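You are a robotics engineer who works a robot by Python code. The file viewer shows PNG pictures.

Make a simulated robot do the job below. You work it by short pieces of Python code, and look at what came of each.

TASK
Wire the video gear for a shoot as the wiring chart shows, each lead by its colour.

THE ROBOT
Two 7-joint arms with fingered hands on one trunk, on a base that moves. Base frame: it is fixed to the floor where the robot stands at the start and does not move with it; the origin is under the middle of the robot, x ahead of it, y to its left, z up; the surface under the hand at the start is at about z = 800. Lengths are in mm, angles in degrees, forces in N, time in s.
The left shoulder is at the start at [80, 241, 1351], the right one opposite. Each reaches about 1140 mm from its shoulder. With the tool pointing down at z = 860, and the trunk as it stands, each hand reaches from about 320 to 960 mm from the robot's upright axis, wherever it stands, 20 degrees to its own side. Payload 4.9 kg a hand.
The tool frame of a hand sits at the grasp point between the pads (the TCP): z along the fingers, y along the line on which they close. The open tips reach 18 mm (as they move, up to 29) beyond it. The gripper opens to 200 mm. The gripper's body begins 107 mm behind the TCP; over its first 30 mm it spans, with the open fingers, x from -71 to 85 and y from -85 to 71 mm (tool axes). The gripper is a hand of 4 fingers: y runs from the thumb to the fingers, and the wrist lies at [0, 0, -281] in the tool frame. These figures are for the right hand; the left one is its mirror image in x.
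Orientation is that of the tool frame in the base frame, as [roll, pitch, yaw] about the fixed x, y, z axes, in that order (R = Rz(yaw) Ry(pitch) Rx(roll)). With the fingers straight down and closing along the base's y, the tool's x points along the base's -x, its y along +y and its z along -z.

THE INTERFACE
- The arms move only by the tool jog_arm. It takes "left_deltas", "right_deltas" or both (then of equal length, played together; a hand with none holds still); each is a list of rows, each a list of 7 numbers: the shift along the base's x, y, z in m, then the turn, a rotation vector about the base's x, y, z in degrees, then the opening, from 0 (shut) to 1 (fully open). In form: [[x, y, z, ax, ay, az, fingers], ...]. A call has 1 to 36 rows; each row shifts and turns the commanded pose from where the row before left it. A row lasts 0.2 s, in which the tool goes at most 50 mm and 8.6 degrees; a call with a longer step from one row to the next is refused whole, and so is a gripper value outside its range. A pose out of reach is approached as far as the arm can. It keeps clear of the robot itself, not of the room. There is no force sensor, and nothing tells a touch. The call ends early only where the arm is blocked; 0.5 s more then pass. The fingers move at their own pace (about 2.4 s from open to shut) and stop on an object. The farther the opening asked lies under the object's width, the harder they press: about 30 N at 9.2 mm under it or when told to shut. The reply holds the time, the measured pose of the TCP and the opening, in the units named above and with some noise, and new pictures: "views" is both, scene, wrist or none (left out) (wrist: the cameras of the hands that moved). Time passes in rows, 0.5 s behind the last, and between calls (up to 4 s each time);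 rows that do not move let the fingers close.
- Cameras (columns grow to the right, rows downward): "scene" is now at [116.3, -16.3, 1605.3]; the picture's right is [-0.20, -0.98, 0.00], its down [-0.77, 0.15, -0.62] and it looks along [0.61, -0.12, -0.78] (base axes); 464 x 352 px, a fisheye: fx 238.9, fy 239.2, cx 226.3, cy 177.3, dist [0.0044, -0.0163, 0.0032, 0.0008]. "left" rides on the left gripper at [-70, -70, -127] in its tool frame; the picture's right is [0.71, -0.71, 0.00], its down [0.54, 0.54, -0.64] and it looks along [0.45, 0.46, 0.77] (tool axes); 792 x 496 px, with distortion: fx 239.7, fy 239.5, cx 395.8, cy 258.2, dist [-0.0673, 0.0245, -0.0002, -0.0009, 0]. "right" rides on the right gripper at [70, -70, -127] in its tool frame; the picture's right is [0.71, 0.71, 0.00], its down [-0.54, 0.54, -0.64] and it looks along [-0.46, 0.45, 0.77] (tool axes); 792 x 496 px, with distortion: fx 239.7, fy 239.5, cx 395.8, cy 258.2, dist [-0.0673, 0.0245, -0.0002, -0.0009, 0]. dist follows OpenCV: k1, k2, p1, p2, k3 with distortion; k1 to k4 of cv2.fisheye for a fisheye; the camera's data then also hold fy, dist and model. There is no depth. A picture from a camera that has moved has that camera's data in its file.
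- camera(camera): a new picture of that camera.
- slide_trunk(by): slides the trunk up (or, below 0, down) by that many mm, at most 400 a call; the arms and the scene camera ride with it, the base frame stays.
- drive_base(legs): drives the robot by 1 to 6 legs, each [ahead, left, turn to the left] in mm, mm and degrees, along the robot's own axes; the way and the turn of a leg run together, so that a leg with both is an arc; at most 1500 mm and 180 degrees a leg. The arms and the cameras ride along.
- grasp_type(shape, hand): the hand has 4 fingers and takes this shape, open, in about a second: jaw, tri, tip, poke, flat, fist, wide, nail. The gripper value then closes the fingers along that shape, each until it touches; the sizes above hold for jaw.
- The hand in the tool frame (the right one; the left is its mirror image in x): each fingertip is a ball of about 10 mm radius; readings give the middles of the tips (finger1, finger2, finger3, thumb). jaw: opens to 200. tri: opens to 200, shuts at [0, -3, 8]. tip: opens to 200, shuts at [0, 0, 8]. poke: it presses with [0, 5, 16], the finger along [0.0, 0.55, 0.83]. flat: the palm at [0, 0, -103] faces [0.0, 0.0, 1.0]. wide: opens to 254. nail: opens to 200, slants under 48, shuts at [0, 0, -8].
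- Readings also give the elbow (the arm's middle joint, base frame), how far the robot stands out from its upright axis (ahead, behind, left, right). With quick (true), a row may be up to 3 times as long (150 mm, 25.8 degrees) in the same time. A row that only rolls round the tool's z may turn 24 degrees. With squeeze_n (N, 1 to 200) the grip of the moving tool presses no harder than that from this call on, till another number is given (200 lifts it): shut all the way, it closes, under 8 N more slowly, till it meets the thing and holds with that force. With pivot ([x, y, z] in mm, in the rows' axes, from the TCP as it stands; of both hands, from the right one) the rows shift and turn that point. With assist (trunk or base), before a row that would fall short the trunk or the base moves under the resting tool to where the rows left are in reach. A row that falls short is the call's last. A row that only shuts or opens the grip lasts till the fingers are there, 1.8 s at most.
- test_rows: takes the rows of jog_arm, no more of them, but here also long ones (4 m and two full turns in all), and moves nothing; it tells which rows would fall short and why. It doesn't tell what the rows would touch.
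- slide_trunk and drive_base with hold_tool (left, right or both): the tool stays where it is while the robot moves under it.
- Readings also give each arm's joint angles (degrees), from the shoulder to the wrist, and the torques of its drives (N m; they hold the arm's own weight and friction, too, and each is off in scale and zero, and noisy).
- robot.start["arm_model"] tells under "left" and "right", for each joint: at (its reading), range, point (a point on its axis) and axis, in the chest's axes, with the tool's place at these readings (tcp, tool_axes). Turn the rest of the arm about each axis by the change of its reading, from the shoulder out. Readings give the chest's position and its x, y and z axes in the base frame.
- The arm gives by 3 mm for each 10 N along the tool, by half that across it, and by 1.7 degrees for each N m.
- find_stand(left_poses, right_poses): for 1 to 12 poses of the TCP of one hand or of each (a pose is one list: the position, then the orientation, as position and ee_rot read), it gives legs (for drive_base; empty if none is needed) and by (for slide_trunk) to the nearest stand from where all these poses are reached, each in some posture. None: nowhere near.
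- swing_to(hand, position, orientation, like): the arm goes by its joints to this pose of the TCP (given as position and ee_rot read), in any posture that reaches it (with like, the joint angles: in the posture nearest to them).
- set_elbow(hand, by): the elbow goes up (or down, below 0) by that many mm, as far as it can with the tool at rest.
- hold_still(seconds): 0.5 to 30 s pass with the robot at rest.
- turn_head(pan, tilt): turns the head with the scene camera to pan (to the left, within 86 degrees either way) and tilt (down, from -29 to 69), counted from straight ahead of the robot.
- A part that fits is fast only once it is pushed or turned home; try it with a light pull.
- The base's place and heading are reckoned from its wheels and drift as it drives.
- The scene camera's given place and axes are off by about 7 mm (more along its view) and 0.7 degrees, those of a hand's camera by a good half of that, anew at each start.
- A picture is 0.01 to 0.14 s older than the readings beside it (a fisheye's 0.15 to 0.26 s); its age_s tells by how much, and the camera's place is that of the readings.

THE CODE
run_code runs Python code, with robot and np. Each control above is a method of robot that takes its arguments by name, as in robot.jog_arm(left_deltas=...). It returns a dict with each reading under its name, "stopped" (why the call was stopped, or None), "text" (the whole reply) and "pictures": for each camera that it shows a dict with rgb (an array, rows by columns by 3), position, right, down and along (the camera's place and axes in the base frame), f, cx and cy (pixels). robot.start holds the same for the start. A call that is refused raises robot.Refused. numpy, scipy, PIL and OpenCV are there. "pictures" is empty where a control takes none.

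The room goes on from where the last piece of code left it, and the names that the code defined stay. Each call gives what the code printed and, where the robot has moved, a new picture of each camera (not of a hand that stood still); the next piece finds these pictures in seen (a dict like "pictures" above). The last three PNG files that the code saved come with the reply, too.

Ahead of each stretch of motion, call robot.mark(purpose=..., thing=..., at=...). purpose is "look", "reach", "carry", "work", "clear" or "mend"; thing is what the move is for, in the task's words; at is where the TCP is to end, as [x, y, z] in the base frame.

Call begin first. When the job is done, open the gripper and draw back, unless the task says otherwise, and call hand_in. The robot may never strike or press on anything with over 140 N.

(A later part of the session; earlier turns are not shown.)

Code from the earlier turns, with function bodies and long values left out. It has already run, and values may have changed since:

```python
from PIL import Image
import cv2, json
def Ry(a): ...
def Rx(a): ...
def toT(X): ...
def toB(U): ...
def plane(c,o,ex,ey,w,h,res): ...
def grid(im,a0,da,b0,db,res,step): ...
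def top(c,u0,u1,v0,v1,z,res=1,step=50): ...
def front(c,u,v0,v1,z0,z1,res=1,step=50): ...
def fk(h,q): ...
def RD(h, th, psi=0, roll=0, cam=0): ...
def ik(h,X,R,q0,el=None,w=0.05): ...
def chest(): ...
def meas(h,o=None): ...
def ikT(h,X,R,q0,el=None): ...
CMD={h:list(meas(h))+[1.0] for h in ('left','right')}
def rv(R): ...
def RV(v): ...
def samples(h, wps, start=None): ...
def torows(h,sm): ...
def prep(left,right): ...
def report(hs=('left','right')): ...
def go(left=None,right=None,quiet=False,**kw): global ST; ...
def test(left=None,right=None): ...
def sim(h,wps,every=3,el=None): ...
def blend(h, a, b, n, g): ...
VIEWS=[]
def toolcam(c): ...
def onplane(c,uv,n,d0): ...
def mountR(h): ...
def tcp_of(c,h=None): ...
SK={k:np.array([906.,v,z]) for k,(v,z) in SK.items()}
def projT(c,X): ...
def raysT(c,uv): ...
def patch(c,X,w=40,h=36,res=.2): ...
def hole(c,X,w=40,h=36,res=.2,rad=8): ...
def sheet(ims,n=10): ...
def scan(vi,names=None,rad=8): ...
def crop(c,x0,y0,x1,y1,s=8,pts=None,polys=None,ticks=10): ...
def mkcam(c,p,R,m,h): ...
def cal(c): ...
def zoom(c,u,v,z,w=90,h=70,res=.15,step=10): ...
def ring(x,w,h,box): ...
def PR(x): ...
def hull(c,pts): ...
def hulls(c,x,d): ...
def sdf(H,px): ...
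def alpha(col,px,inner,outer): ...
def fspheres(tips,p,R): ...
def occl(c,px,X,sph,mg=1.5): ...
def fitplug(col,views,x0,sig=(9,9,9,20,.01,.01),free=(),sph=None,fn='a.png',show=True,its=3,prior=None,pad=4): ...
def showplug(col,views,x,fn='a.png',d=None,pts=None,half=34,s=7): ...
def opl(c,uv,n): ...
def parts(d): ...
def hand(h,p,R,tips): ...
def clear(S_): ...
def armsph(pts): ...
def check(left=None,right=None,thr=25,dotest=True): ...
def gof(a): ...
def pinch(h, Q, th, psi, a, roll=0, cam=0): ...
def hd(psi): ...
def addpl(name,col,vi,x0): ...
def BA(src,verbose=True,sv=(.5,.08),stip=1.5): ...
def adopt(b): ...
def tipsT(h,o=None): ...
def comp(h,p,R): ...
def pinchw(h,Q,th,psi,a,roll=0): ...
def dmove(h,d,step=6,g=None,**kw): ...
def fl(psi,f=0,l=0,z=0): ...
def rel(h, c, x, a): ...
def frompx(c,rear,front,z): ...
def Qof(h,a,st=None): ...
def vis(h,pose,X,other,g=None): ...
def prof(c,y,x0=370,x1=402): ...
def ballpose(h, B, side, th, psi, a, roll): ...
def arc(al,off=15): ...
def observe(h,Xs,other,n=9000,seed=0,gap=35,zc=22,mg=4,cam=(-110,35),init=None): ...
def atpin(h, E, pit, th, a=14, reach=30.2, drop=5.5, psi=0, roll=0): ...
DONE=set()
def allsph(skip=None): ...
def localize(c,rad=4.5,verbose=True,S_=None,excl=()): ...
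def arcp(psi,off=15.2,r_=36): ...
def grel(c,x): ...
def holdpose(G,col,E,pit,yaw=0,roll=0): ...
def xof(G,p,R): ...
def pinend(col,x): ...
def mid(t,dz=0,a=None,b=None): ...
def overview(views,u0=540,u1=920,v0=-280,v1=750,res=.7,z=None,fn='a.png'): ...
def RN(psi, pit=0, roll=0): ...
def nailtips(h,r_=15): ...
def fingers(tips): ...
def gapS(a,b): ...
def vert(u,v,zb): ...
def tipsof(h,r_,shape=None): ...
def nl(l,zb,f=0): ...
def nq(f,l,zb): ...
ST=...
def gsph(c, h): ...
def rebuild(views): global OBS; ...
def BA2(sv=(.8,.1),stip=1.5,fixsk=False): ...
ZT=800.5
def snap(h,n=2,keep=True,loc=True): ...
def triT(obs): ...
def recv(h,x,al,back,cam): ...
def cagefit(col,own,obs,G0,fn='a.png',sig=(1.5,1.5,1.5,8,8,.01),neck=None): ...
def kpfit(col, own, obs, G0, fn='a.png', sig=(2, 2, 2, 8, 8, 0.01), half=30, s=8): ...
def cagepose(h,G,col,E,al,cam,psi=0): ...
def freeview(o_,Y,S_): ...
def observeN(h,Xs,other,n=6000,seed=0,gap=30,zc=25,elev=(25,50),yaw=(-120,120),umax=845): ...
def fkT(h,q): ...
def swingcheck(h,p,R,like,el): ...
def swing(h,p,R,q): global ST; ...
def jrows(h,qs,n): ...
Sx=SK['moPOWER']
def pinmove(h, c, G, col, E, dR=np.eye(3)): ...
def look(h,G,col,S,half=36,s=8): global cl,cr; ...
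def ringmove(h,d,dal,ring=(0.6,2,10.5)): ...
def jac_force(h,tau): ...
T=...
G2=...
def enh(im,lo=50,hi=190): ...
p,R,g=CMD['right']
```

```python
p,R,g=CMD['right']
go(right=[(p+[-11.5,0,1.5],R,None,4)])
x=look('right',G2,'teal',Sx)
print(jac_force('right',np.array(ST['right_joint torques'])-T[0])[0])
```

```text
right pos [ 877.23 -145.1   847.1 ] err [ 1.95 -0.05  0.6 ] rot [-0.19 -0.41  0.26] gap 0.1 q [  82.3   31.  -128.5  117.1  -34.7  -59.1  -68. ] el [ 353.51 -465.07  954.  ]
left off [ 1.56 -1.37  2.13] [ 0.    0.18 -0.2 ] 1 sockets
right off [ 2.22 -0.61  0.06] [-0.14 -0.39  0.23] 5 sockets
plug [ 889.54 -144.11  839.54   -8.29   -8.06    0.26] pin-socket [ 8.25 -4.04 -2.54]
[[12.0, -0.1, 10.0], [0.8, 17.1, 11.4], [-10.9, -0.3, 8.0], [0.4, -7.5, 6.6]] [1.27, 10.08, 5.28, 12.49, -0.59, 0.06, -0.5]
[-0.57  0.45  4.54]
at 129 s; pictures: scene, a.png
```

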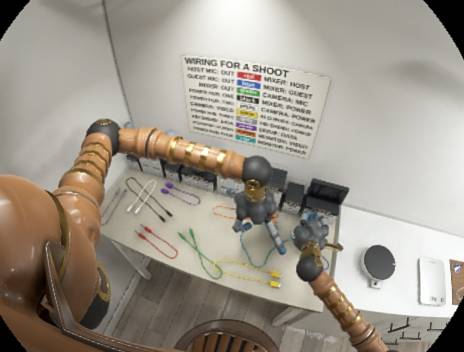

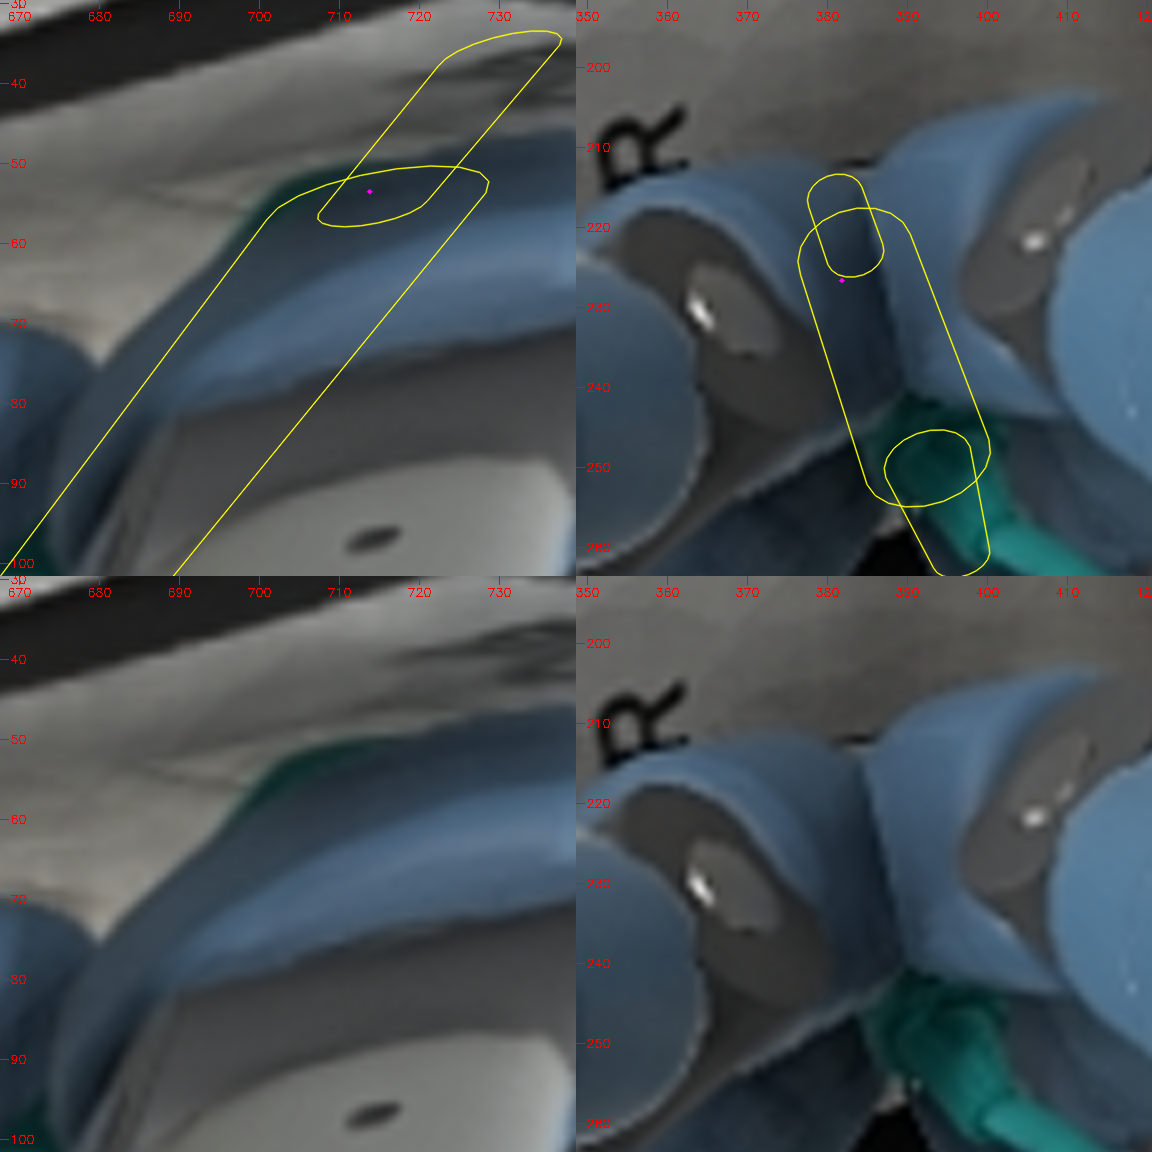

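```python
p,R,g=CMD['right']
go(right=[(p+[-3,0,0.5],R,None,3)])
x=look('right',G2,'teal',Sx)
print(jac_force('right',np.array(ST['right_joint torques'])-T[0])[0])
```

```text
right pos [ 875.79 -145.03  847.  ] err [3.51 0.02 0.  ] rot [-0.19 -0.41  0.26] gap 0.1 q [  82.5   31.2 -129.   117.4  -35.   -59.2  -67.6] el [ 349.3  -467.59  955.7 ]
left off [ 1.23 -1.4   2.06] [ 0.01  0.18 -0.21] 1 sockets
right off [ 2.71 -0.59 -0.52] [-0.12 -0.37  0.28] 5 sockets
plug [ 887.03 -144.08  839.45   -8.24   -8.09    0.28] pin-socket [ 5.74 -3.99 -2.63]
[[10.9, 0.2, 10.8], [0.0, 17.2, 12.1], [-10.9, -0.3, 8.0], [0.4, -7.0, 6.8]] [1.52, 11.53, 3.53, 12.74, -0.02, -0.35, -0.33]
[8.14 3.1  3.91]
at 129 s; pictures: scene, a.png
```

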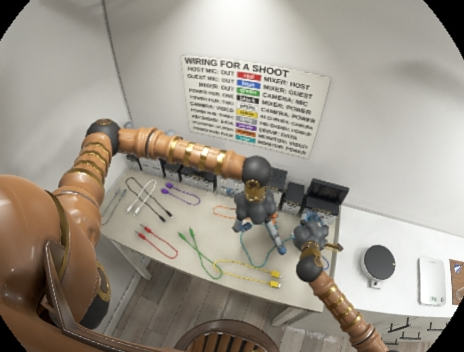

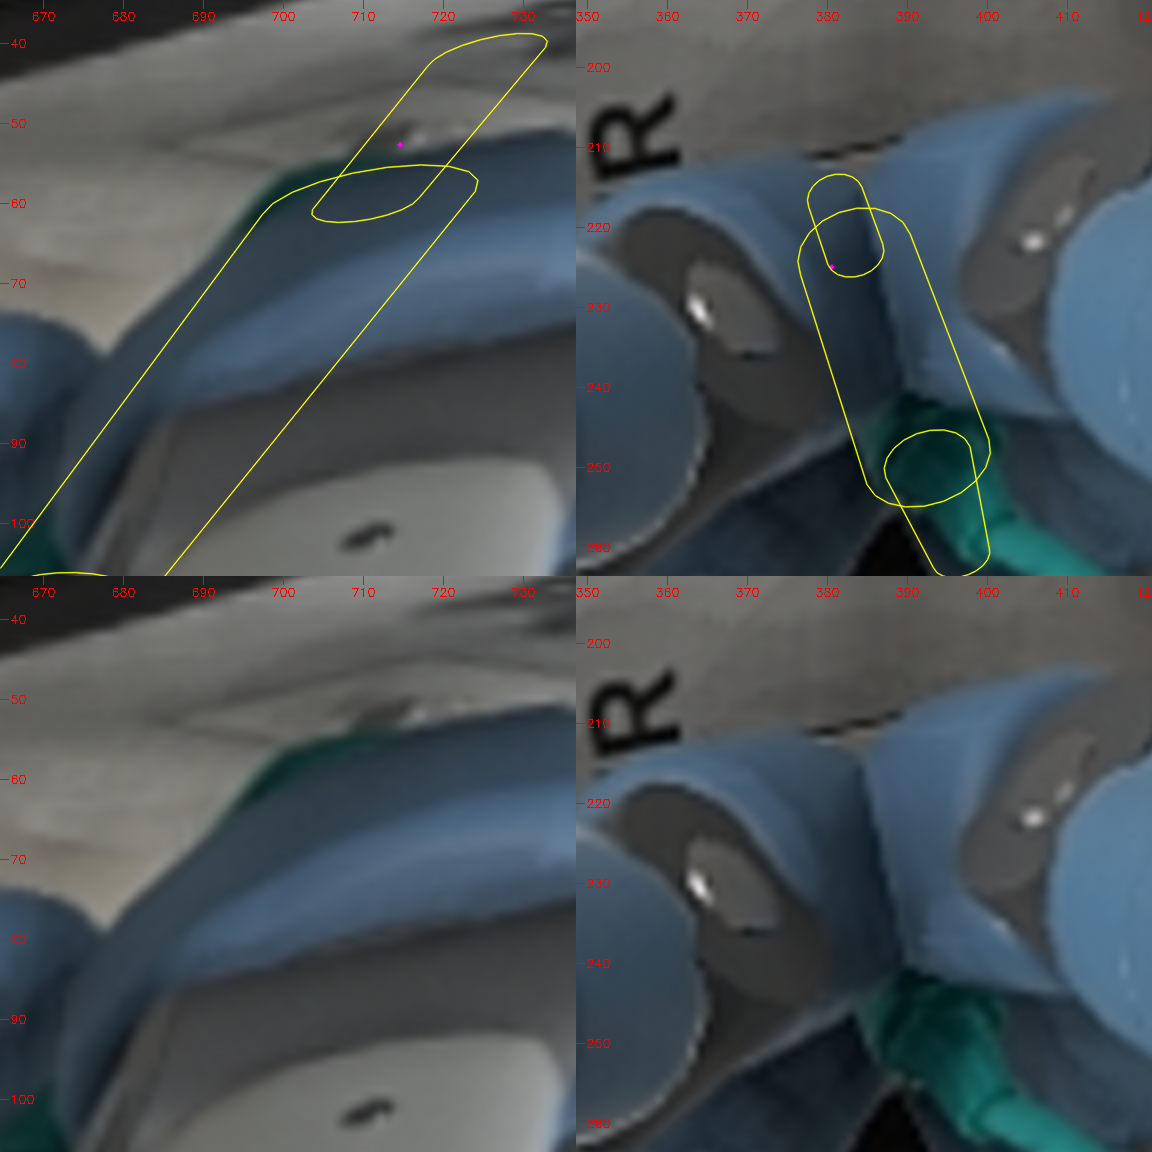

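```python
p,R,g=CMD['right']
go(right=[(p+[4,0,0],R,None,4)])
x=look('right',G2,'teal',Sx)
print(jac_force('right',np.array(ST['right_joint torques'])-T[0])[0])
```

```text
right pos [ 875.92 -145.07  847.4 ] err [-0.35 -0.01  0.4 ] rot [-0.01 -0.23  0.55] gap 0.1 q [  82.2   31.2 -128.7  117.3  -34.7  -59.2  -67.8] el [ 353.01 -467.35  952.7 ]
left off [ 0.23 -0.73  3.46] [ 0.02  0.15 -0.28] 1 sockets
right off [-0.91 -0.53 -0.22] [-0.09 -0.22  0.43] 6 sockets
plug [ 887.38 -143.99  839.72   -8.09   -8.24    0.29] pin-socket [ 6.09 -3.83 -2.42]
[[10.9, 0.2, 10.8], [1.3, 17.1, 11.4], [-10.9, -0.3, 8.0], [0.0, -6.4, 6.4]] [1.08, 10.67, 6.04, 12.57, -1.29, 0.21, -0.4]
[-2.26  0.53  3.94]
at 130 s; pictures: scene, a.png
```

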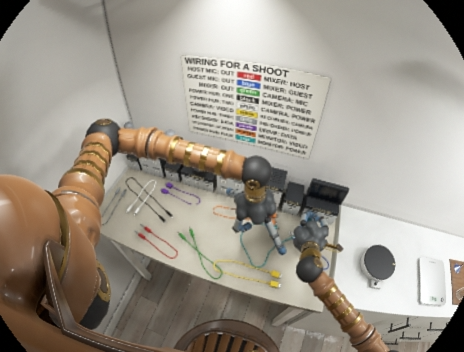

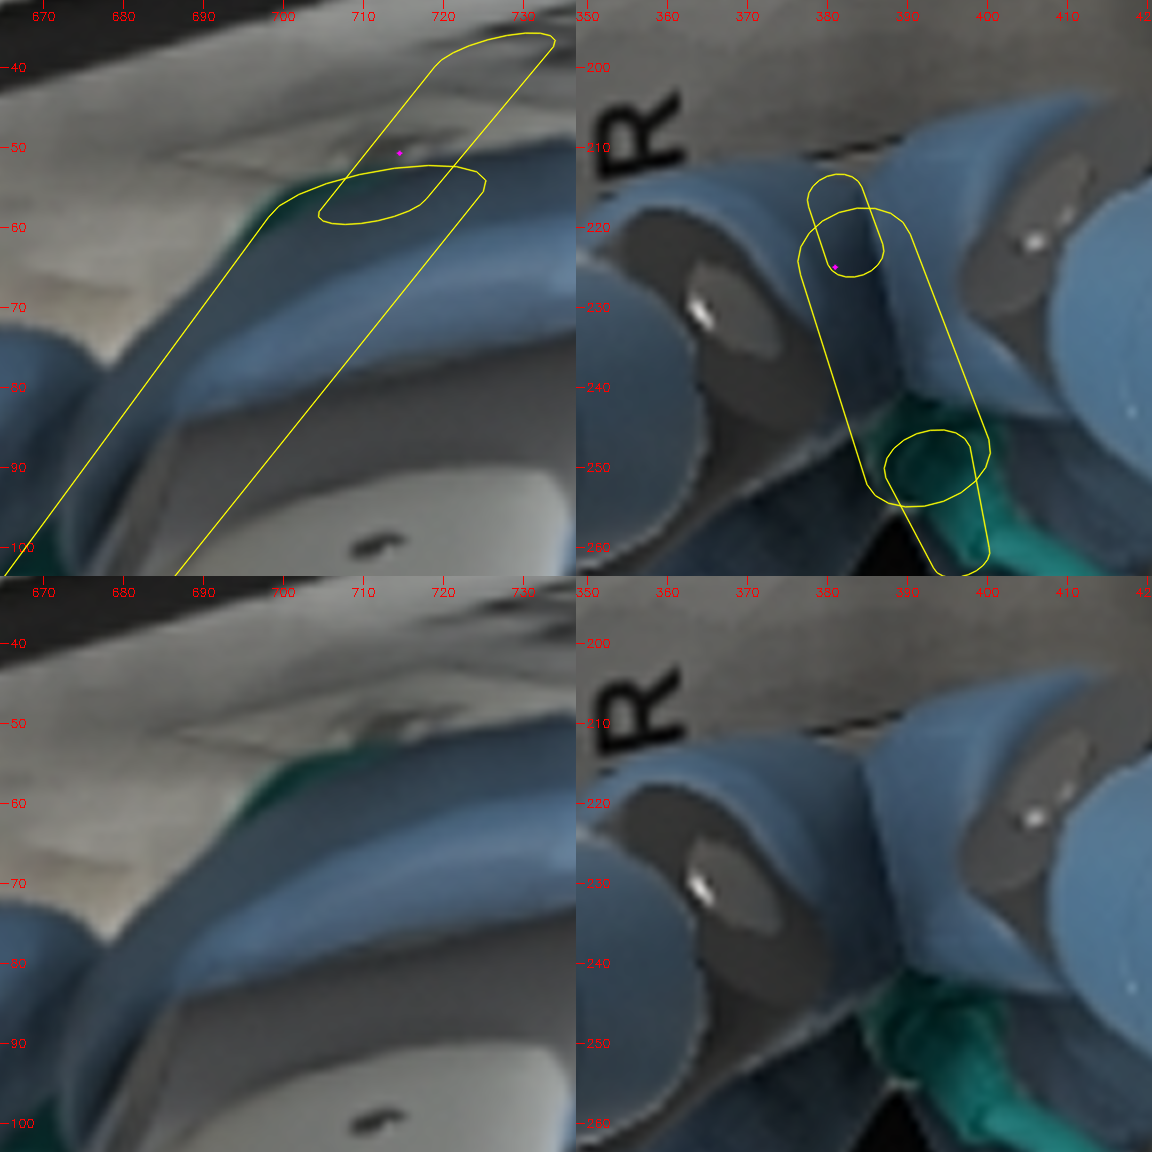

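```python
robot.mark(purpose='work',thing='teal plug into MONITOR POWER',at=toB(CMD['right'][0]+[3,0,0]).tolist())
p,R,g=CMD['right']
go(right=[(p+[6,0,0.5],R,None,3)])
x=look('right',G2,'teal',Sx)
print(jac_force('right',np.array(ST['right_joint torques'])-T[0])[0])
```

```text
right pos [ 877.45 -146.84  848.5 ] err [-4.83 -1.78  1.  ] rot [-0.05 -0.05  0.18] gap 0.1 q [  81.6   30.9 -127.7  117.   -33.8  -59.2  -68.5] el [ 354.3  -465.41  953.2 ]
left off [ 0.29 -0.88  3.43] [ 0.03  0.15 -0.33] 1 sockets
right off [-4.42 -0.35 -0.1 ] [-0.18 -0.04  0.21] 6 sockets
plug [ 889.86 -143.85  840.3    -8.32   -8.41    0.17] pin-socket [ 8.54 -3.79 -1.91]
[[12.6, 1.5, 10.4], [1.3, 17.1, 11.4], [-10.9, -0.3, 8.0], [0.0, -6.4, 6.4]] [2.21, 10.94, 10.06, 11.3, -2.59, 0.82, -0.36]
[-15.91  -0.48   4.88]
at 131 s; pictures: scene, a.png
```

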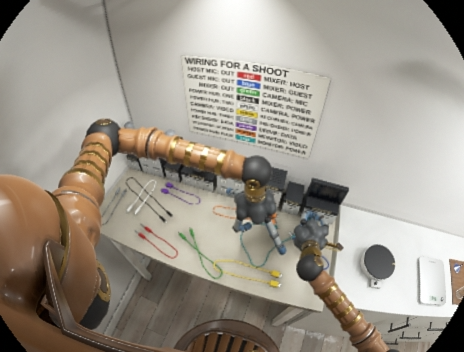

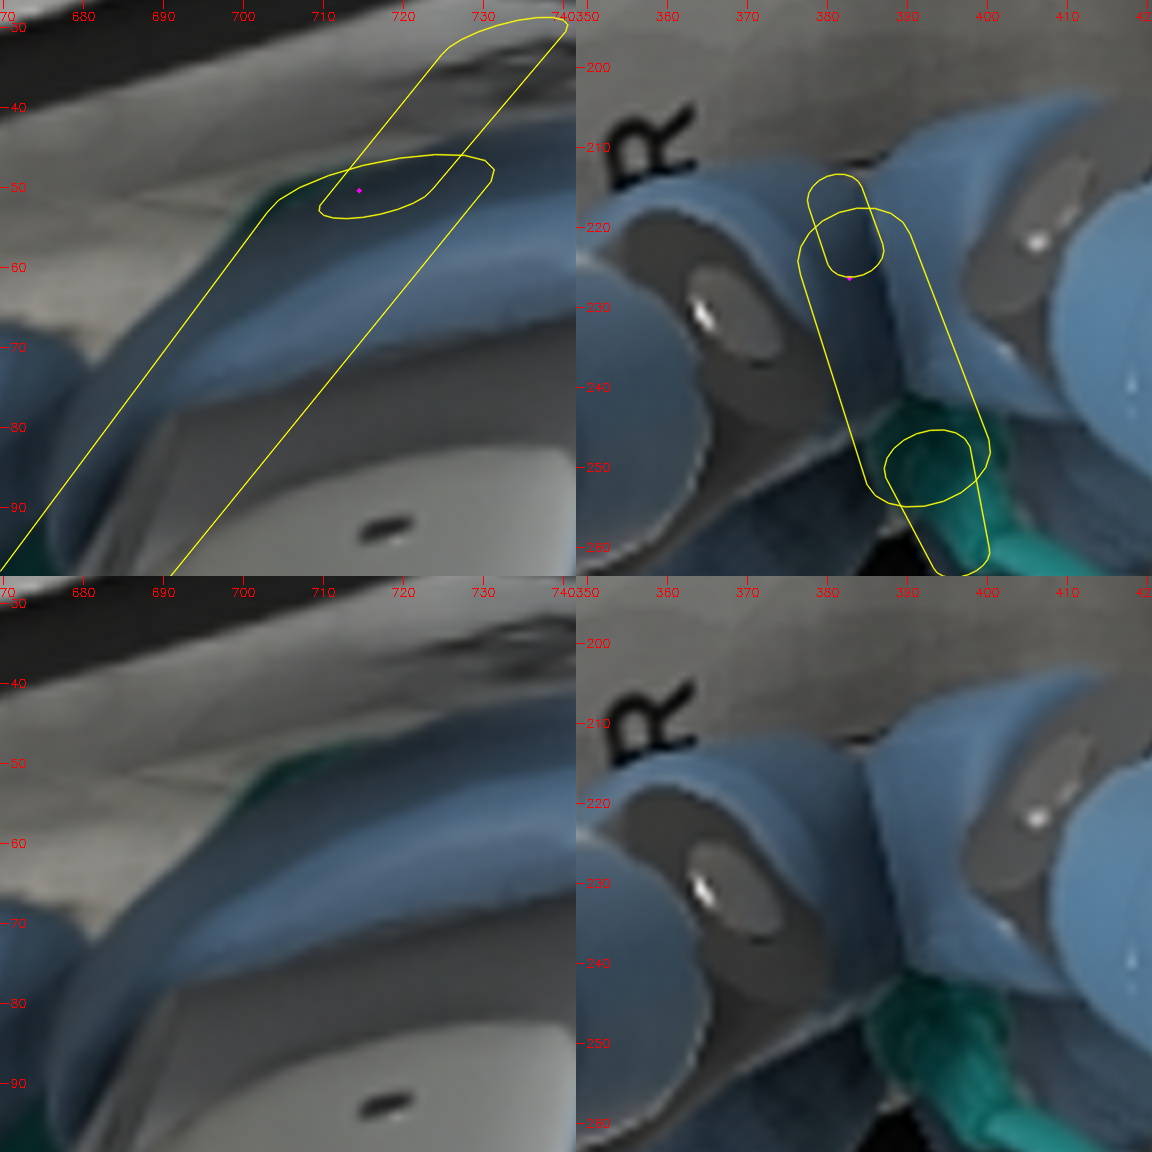

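```python
p,R,g=CMD['right']
go(right=[(p+[3,0,0],R,None,3),(None,None,None),(p+[-2.5,0,0],R,None,6)],quiet=True)
robot.mark(purpose='clear',thing='teal plug in MONITOR POWER',at=toB(p+[-70,0,45]).tolist())
def ringpose(p,R,d,dal,ring=(0,0,10)):
    c=p+R@np.array(ring);R1=Ry(dal)@R;return c+np.array(d,float)-R1@np.array(ring),R1
p,R,g=CMD['right']
w=[(None,None,.09),(*ringpose(p,R,[-10,0,1],4),.09,5,3),(*ringpose(p,R,[-26,0,2],11),.14,9,5),(*ringpose(p,R,[-48,0,14],14),.22,14,5),(*ringpose(p,R,[-62,0,60],10),.3,25,5)]
check(right=w,dotest=False)
go(right=w,squeeze_n=200)
DONE.add('moPOWER')
cl=snap('left',4);cr=snap('right')
Image.fromarray(crop(cl,630,20,760,150,8)).save('a.png');Image.fromarray(crop(cr,330,170,470,310,8)).save('b.png')
```

```text
{('right', 'table'): (8.9, 0.0, 12.0), ('right', 'drive'): (21.1, 0.0, 41.0), ('right', 'mon'): (1.1, 0.0, 36.0), 'hands': (29.5, 8.0)}
right qmin [  80.   30. -127.  116.  -34.  -76.  -82.    0.] qmax [  84.   31. -123.  132.  -16.  -59.  -68.    0.] end [  84.   31. -126.  132.  -19.  -76.  -82.    0.]
right pos [ 819.21 -147.08  904.9 ] err [ 0.6  -2.02 -4.13] rot [0.01 0.08 0.25] gap 59.7 q [  81.8   33.3 -126.6  132.5  -19.6  -76.5  -78.5] el [ 356.92 -482.84  961.7 ]
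left off [ 1.11 -1.29  2.84] [ 0.09  0.24 -0.33] 1 sockets
right off [-0.66 -1.84 -4.32] [0.12 0.02 0.22] 8 sockets
at 135 s; pictures: scene, right, a.png, b.png
```

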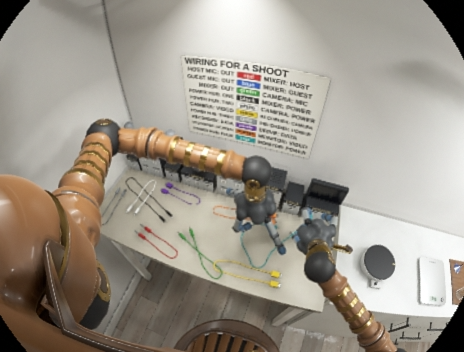

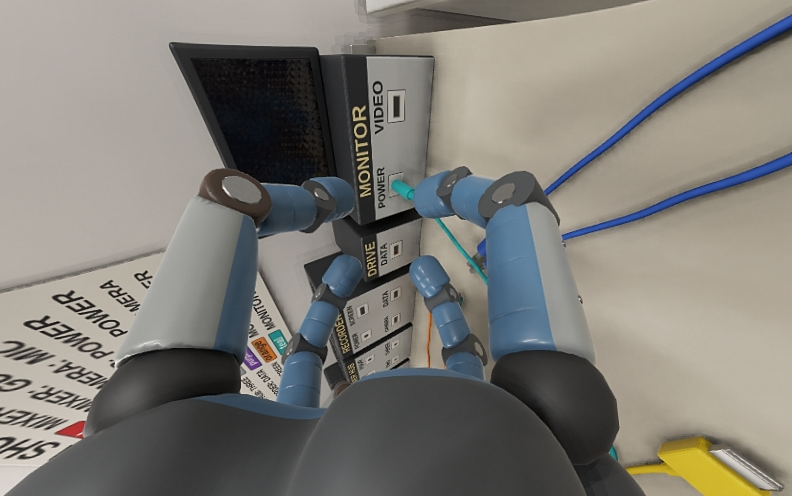

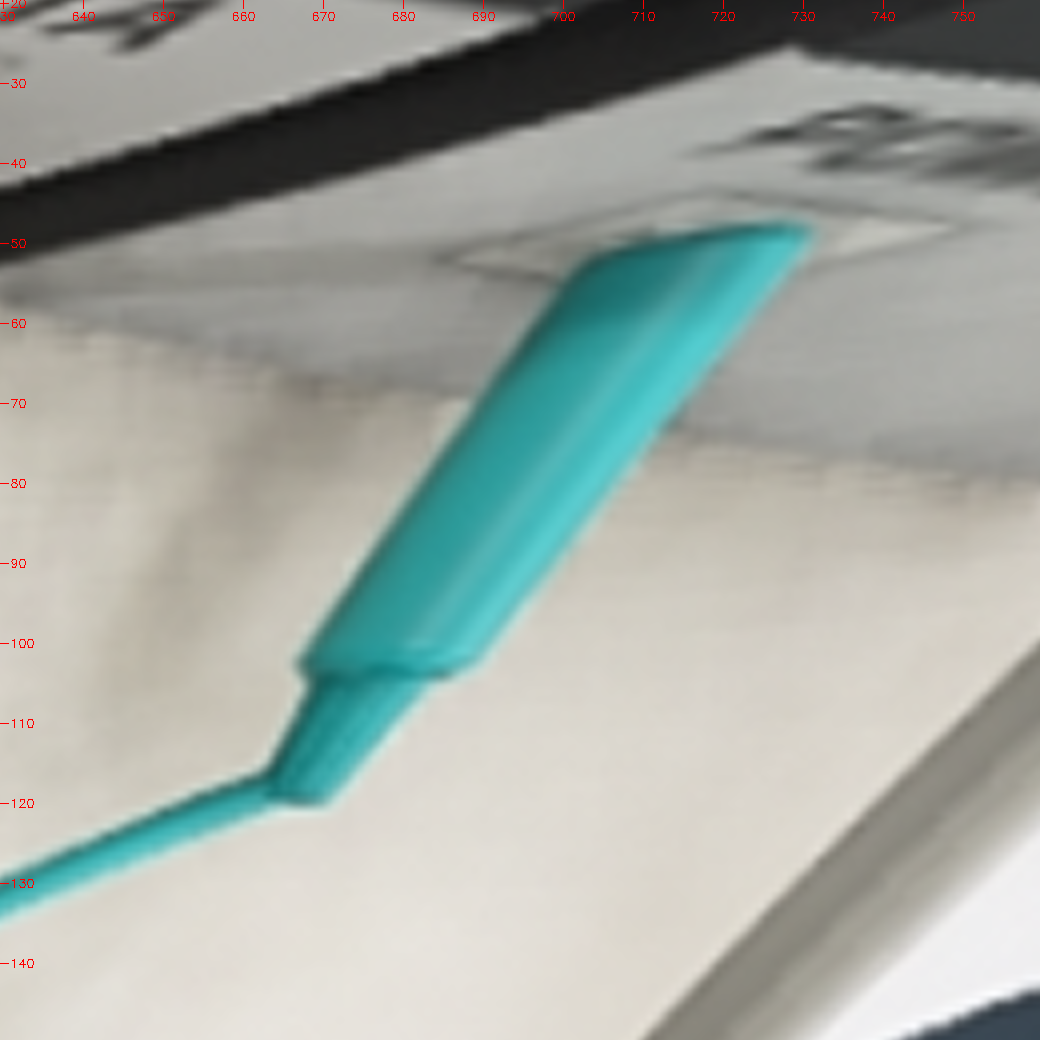

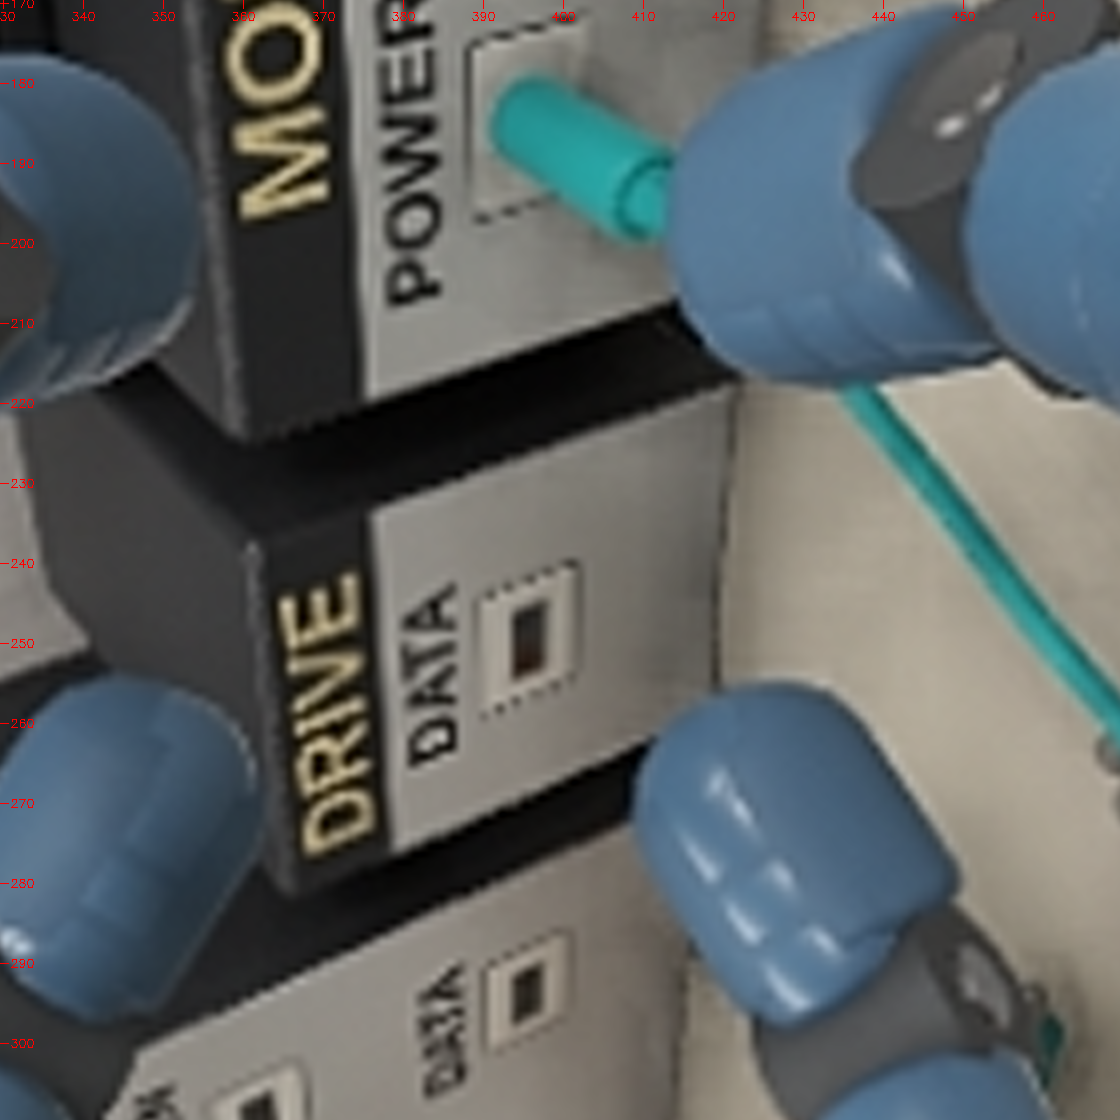

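```python
cs=snap('scene')
xs=np.r_[SK['moPOWER']-[13.85,0,0],0,0,0]
showplug('teal',[cl,cr],xs,'b.png',half=50,s=6)
oldL=[c for c in VIEWS if c['h']=='left' and abs(c['tcp'][0][1]-400)<5][-1]
overview([cl,cr,oldL],res=.7);
Image.fromarray(cv2.resize(cs['rgb'][130:300,70:370],None,fx=4.5,fy=4.5,interpolation=cv2.INTER_CUBIC)).save('c.png')
print({k:v.round(1).tolist() for k,v in SK.items()})
```

```text
{'hmic': [905.5, 690.6, 839.6], 'mHOST': [905.3, 611.0, 839.5], 'mGUEST': [905.2, 551.3, 839.5], 'mPOWER': [905.2, 610.8, 894.5], 'mOUT': [905.1, 551.1, 894.4], 'gmic': [905.0, 471.5, 839.4], 'cMIC': [904.8, 394.7, 839.3], 'cPOWER': [904.7, 346.8, 839.3], 'cVIDEO': [904.6, 299.0, 839.2], 'ONE': [904.3, 226.9, 894.2], 'FOUR': [904.2, 166.9, 894.2], 'TWO': [904.4, 226.9, 839.2], 'THREE': [904.3, 167.0, 839.2], 'rPOWER': [904.0, 88.9, 894.1], 'rSCREEN': [903.9, 24.9, 894.0], 'rCAMERA': [904.0, 89.1, 839.2], 'rDATA': [903.9, 24.9, 838.9], 'drive': [903.7, -58.2, 838.9], 'moPOWER': [903.5, -143.3, 838.9], 'moVIDEO': [903.3, -213.5, 838.9]}
at 135 s; pictures: b.png, a.png, c.png
```

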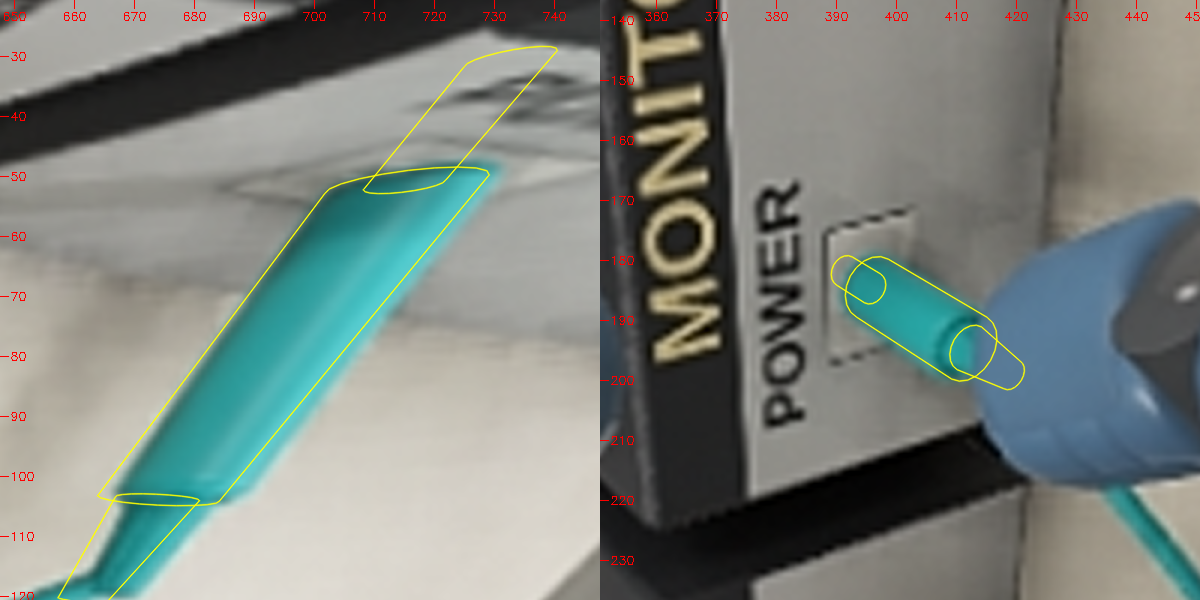

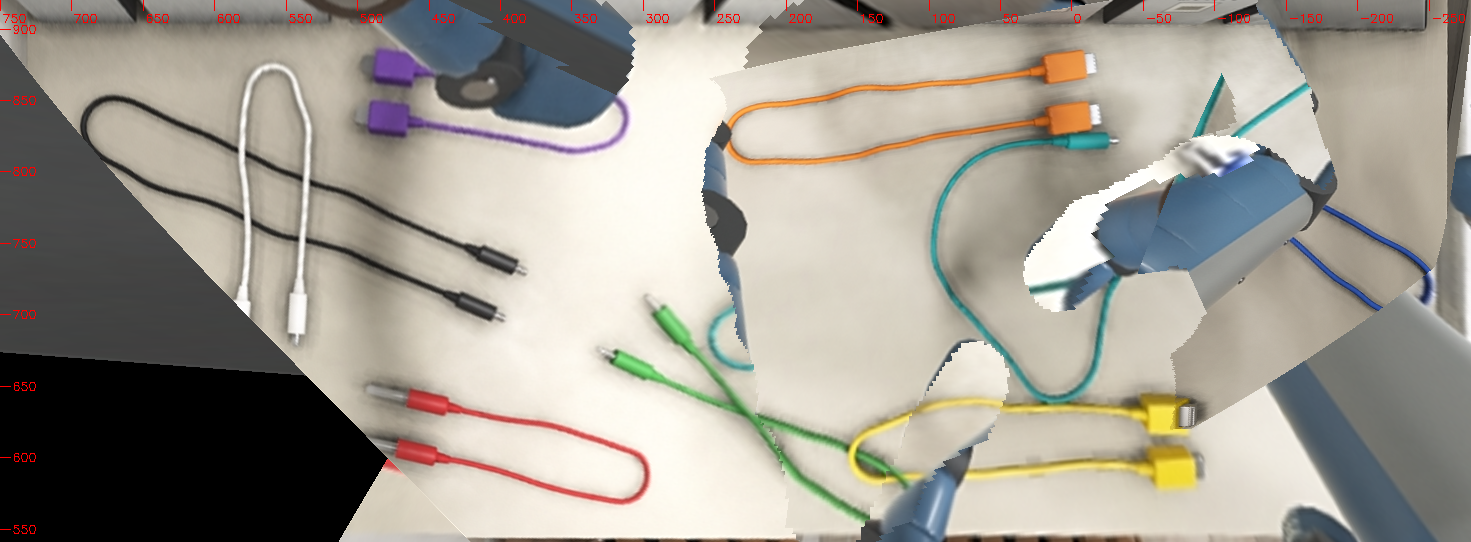

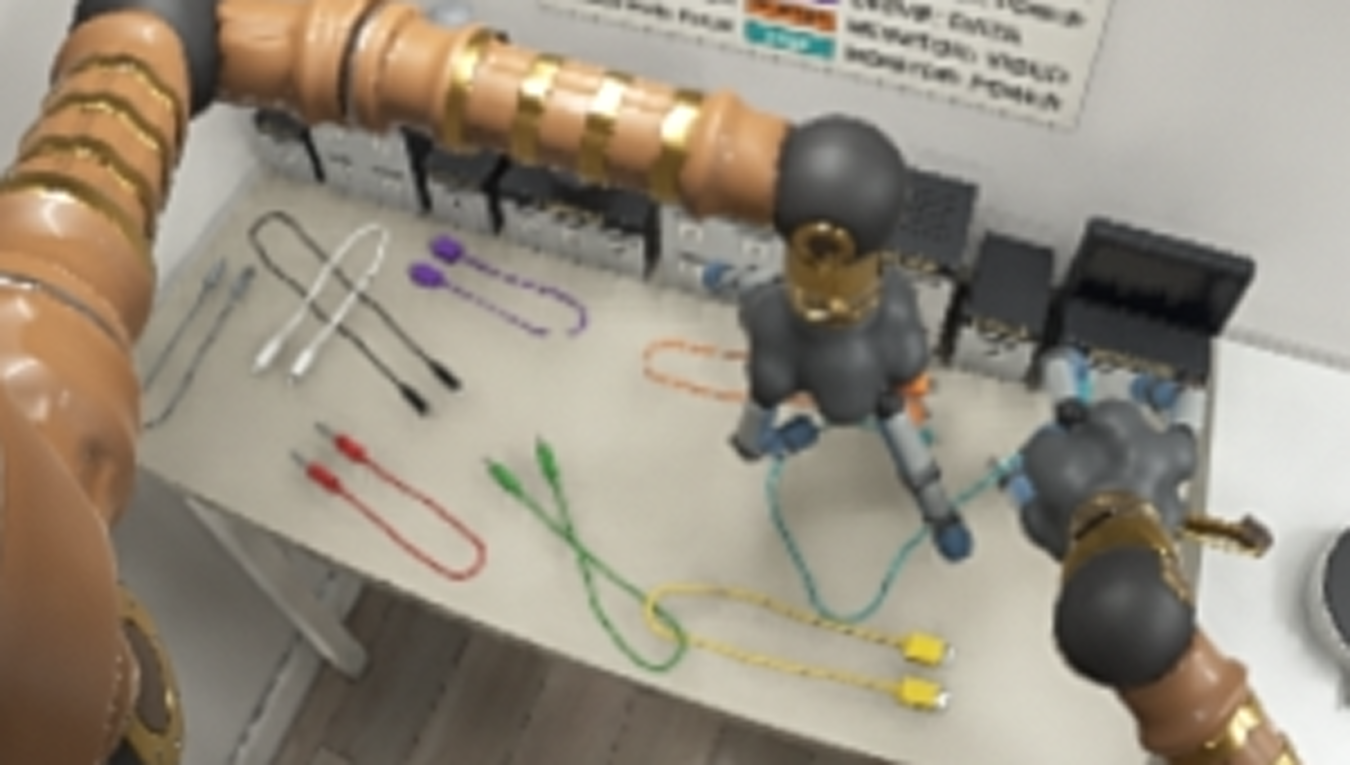

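```python
xB=fitplug('orange',[cl],np.array([837,3,ZT+5.25,-82,0,0]),fn=None,show=False) if False else None
Image.fromarray(zoom(cl,800,60,ZT+5,w=380,h=220,res=.3,step=20)).save('a.png')
def tippose(h,B,th,psi,cam=None):
    cam=(90 if h=='right' else -90) if cam is None else cam
    R=RD(h,th,psi,0,cam);t=tipsof(h,10,'jaw')@R.T;i=np.argsort(t[:,2])[:2] if th>1 else np.arange(4)
    return np.array(B,float)-t[i].mean(0),R
wl_=[((740,200,990),RN(-100,0),None,40,8),((720,400,1010),RN(-82,0),None,40,8)]
wr_=[((800,-130,915),RD('right',50,5,0,90),0,15,8)]*1+[(*tippose('right',(778,52,850),25,20),0,30,6),(*tippose('right',(778,55,809.5),25,20),0,15),(*tippose('right',(765,95,809.5),25,20),0,15),(*tippose('right',(695,195,809.5),25,20),0,20),(*tippose('right',(705,175,850),25,15),0,25),(*tippose('right',(835,8,850),25,8),0,40)]
check(left=wl_,right=wr_)
```

```text
{'hands': (43.2, 0.0), ('right', 'table'): (-2.1, 20.0, 0.0)}
left qmin [  45.   77. -105.  124.   67.  -97. -130.    0.] qmax [  83.   79.  -91.  129.   79.  -82. -121.    0.] end [  83.   77.  -91.  126.   79.  -97. -130.    0.]
right qmin [   3.   28. -124.  107.  -14. -104.  -93.    0.] qmax [ 81.  32. -73. 134.  14. -79. -78.   0.] end [  27.   28.  -74.  112.   11. -100.  -90.    0.]
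30 rows: every row is in reach
left
at 135 s; pictures: scene, a.png
```

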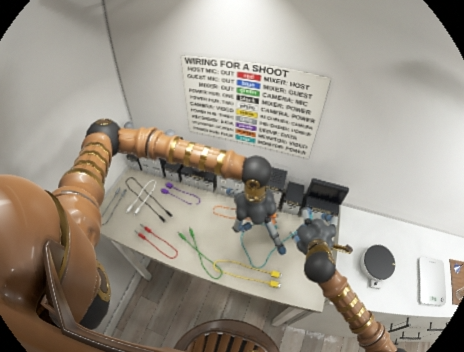

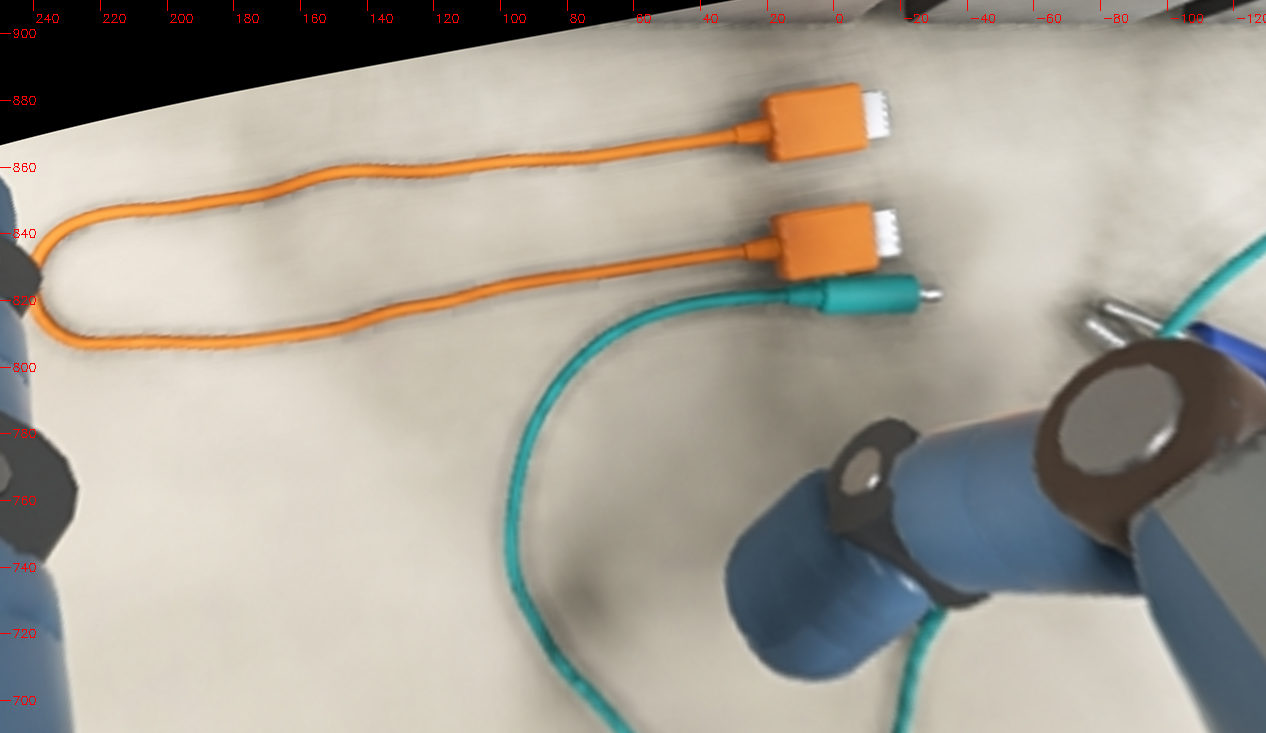

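```python
robot.mark(purpose='work',thing='teal lead, drawn away from the orange plug',at=toB([700,195,818]).tolist())
go(left=wl_,right=wr_)
cr=snap('right');cl=snap('left')
overview([cl,cr],u0=560,u1=920,v0=-270,v1=330,res=.45);
```

```text
left pos [ 719.54  401.5  1012.6 ] err [-0.46  1.5   2.6 ] rot [-0.32  0.16 -0.  ] gap 31.4 q [  83.4   88.   -96.7  126.6   84.5  -85.7 -128.2] el [ 393.34  658.34 1330.3 ]
right pos [838.96   8.79 859.4 ] err [ 0.97  0.37 -0.84] rot [-0.02 -0.05  0.37] gap 0.1 q [  27.1   26.7  -73.3  112.7    9.6 -100.1  -91.4] el [ 499.95 -324.98  958.4 ]
right off [ 0.35 -0.95 -1.96] [-0.03 -0.    0.4 ] 1 sockets
left off [0.71 0.88 2.63] [-0.27  0.14 -0.08] 7 sockets
at 142 s; pictures: scene, right, left, a.png
```

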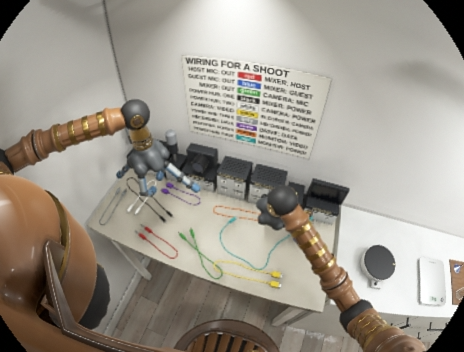

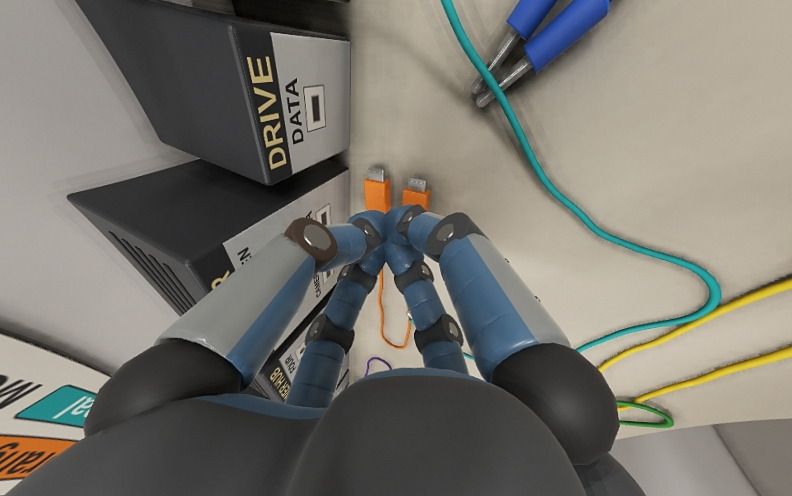

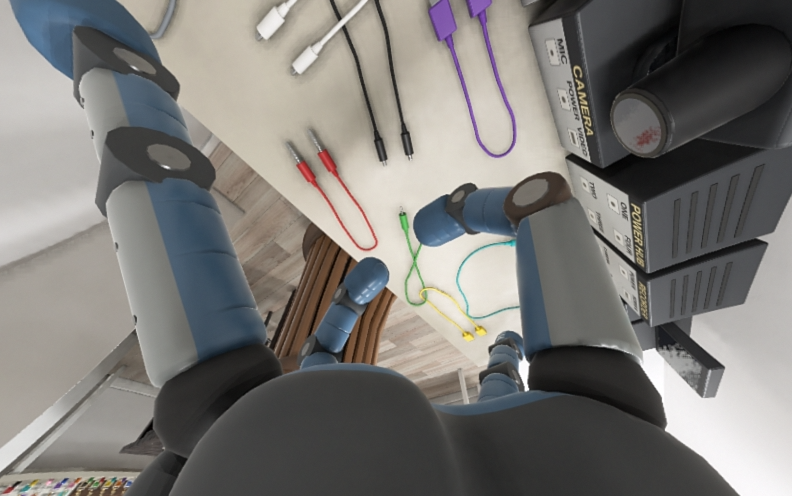

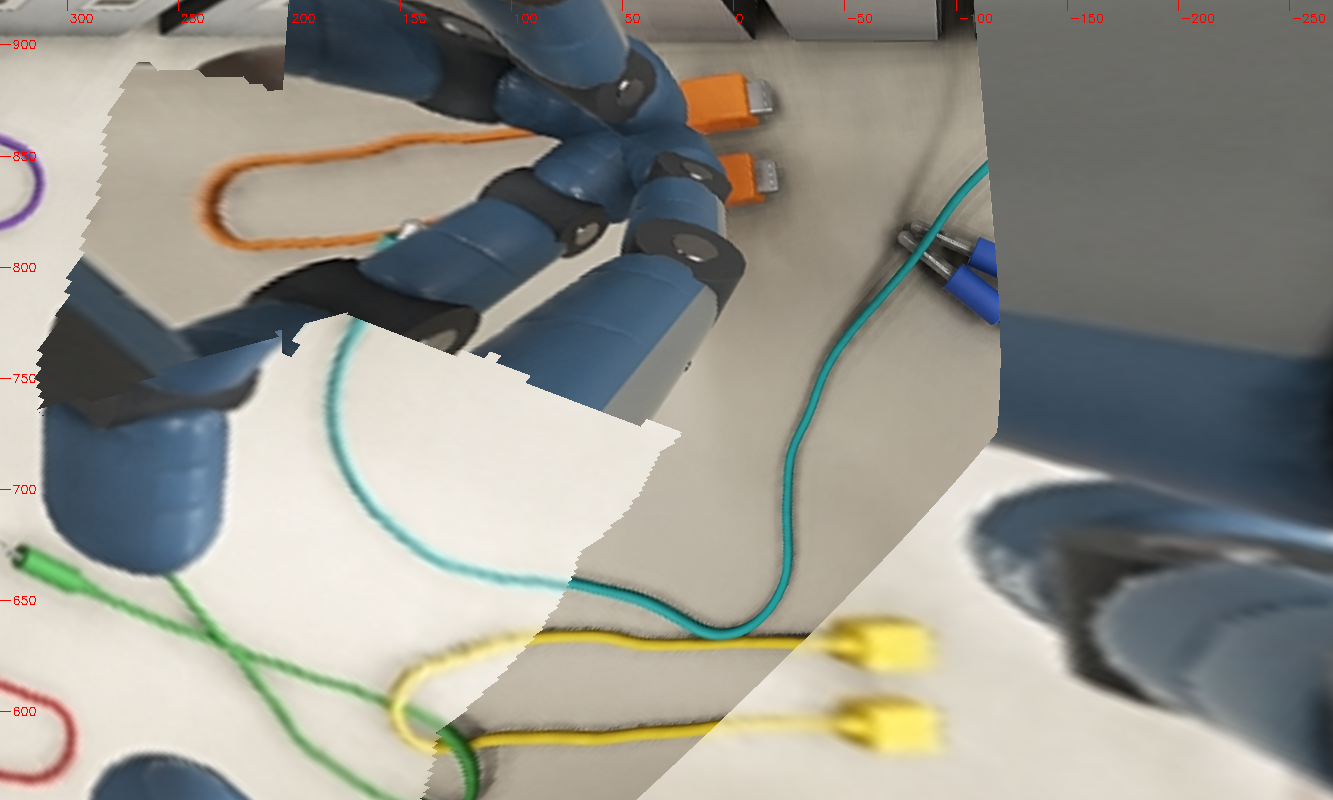

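```python
robot.mark(purpose='work',thing='orange plug, slid out from the panel',at=toB([795,5,828]).tolist())
w=[(*tippose('right',(837.5,3,826),25,8),0,14),(*tippose('right',(837.5,3,817.5),25,8),0,5),(*tippose('right',(790,3,817.5),25,8),0,10),(*tippose('right',(788,3,850),25,8),0,16)]
go(right=w)
cr=snap('right')
Image.fromarray(zoom(cr,810,0,ZT+8,w=240,h=180,res=.25,step=20)).save('a.png')
```

```text
right pos [791.9    2.53 861.1 ] err [ 0.9  -0.89  0.86] rot [-0.12 -0.21  0.31] gap 0.1 q [  32.9   20.9  -78.8  119.1    4.6 -103.1  -93.2] el [ 455.59 -323.68  936.9 ]
right off [-0.37 -0.95 -1.03] [-0.12 -0.18  0.36] 2 sockets
at 145 s; pictures: scene, right, a.png
```

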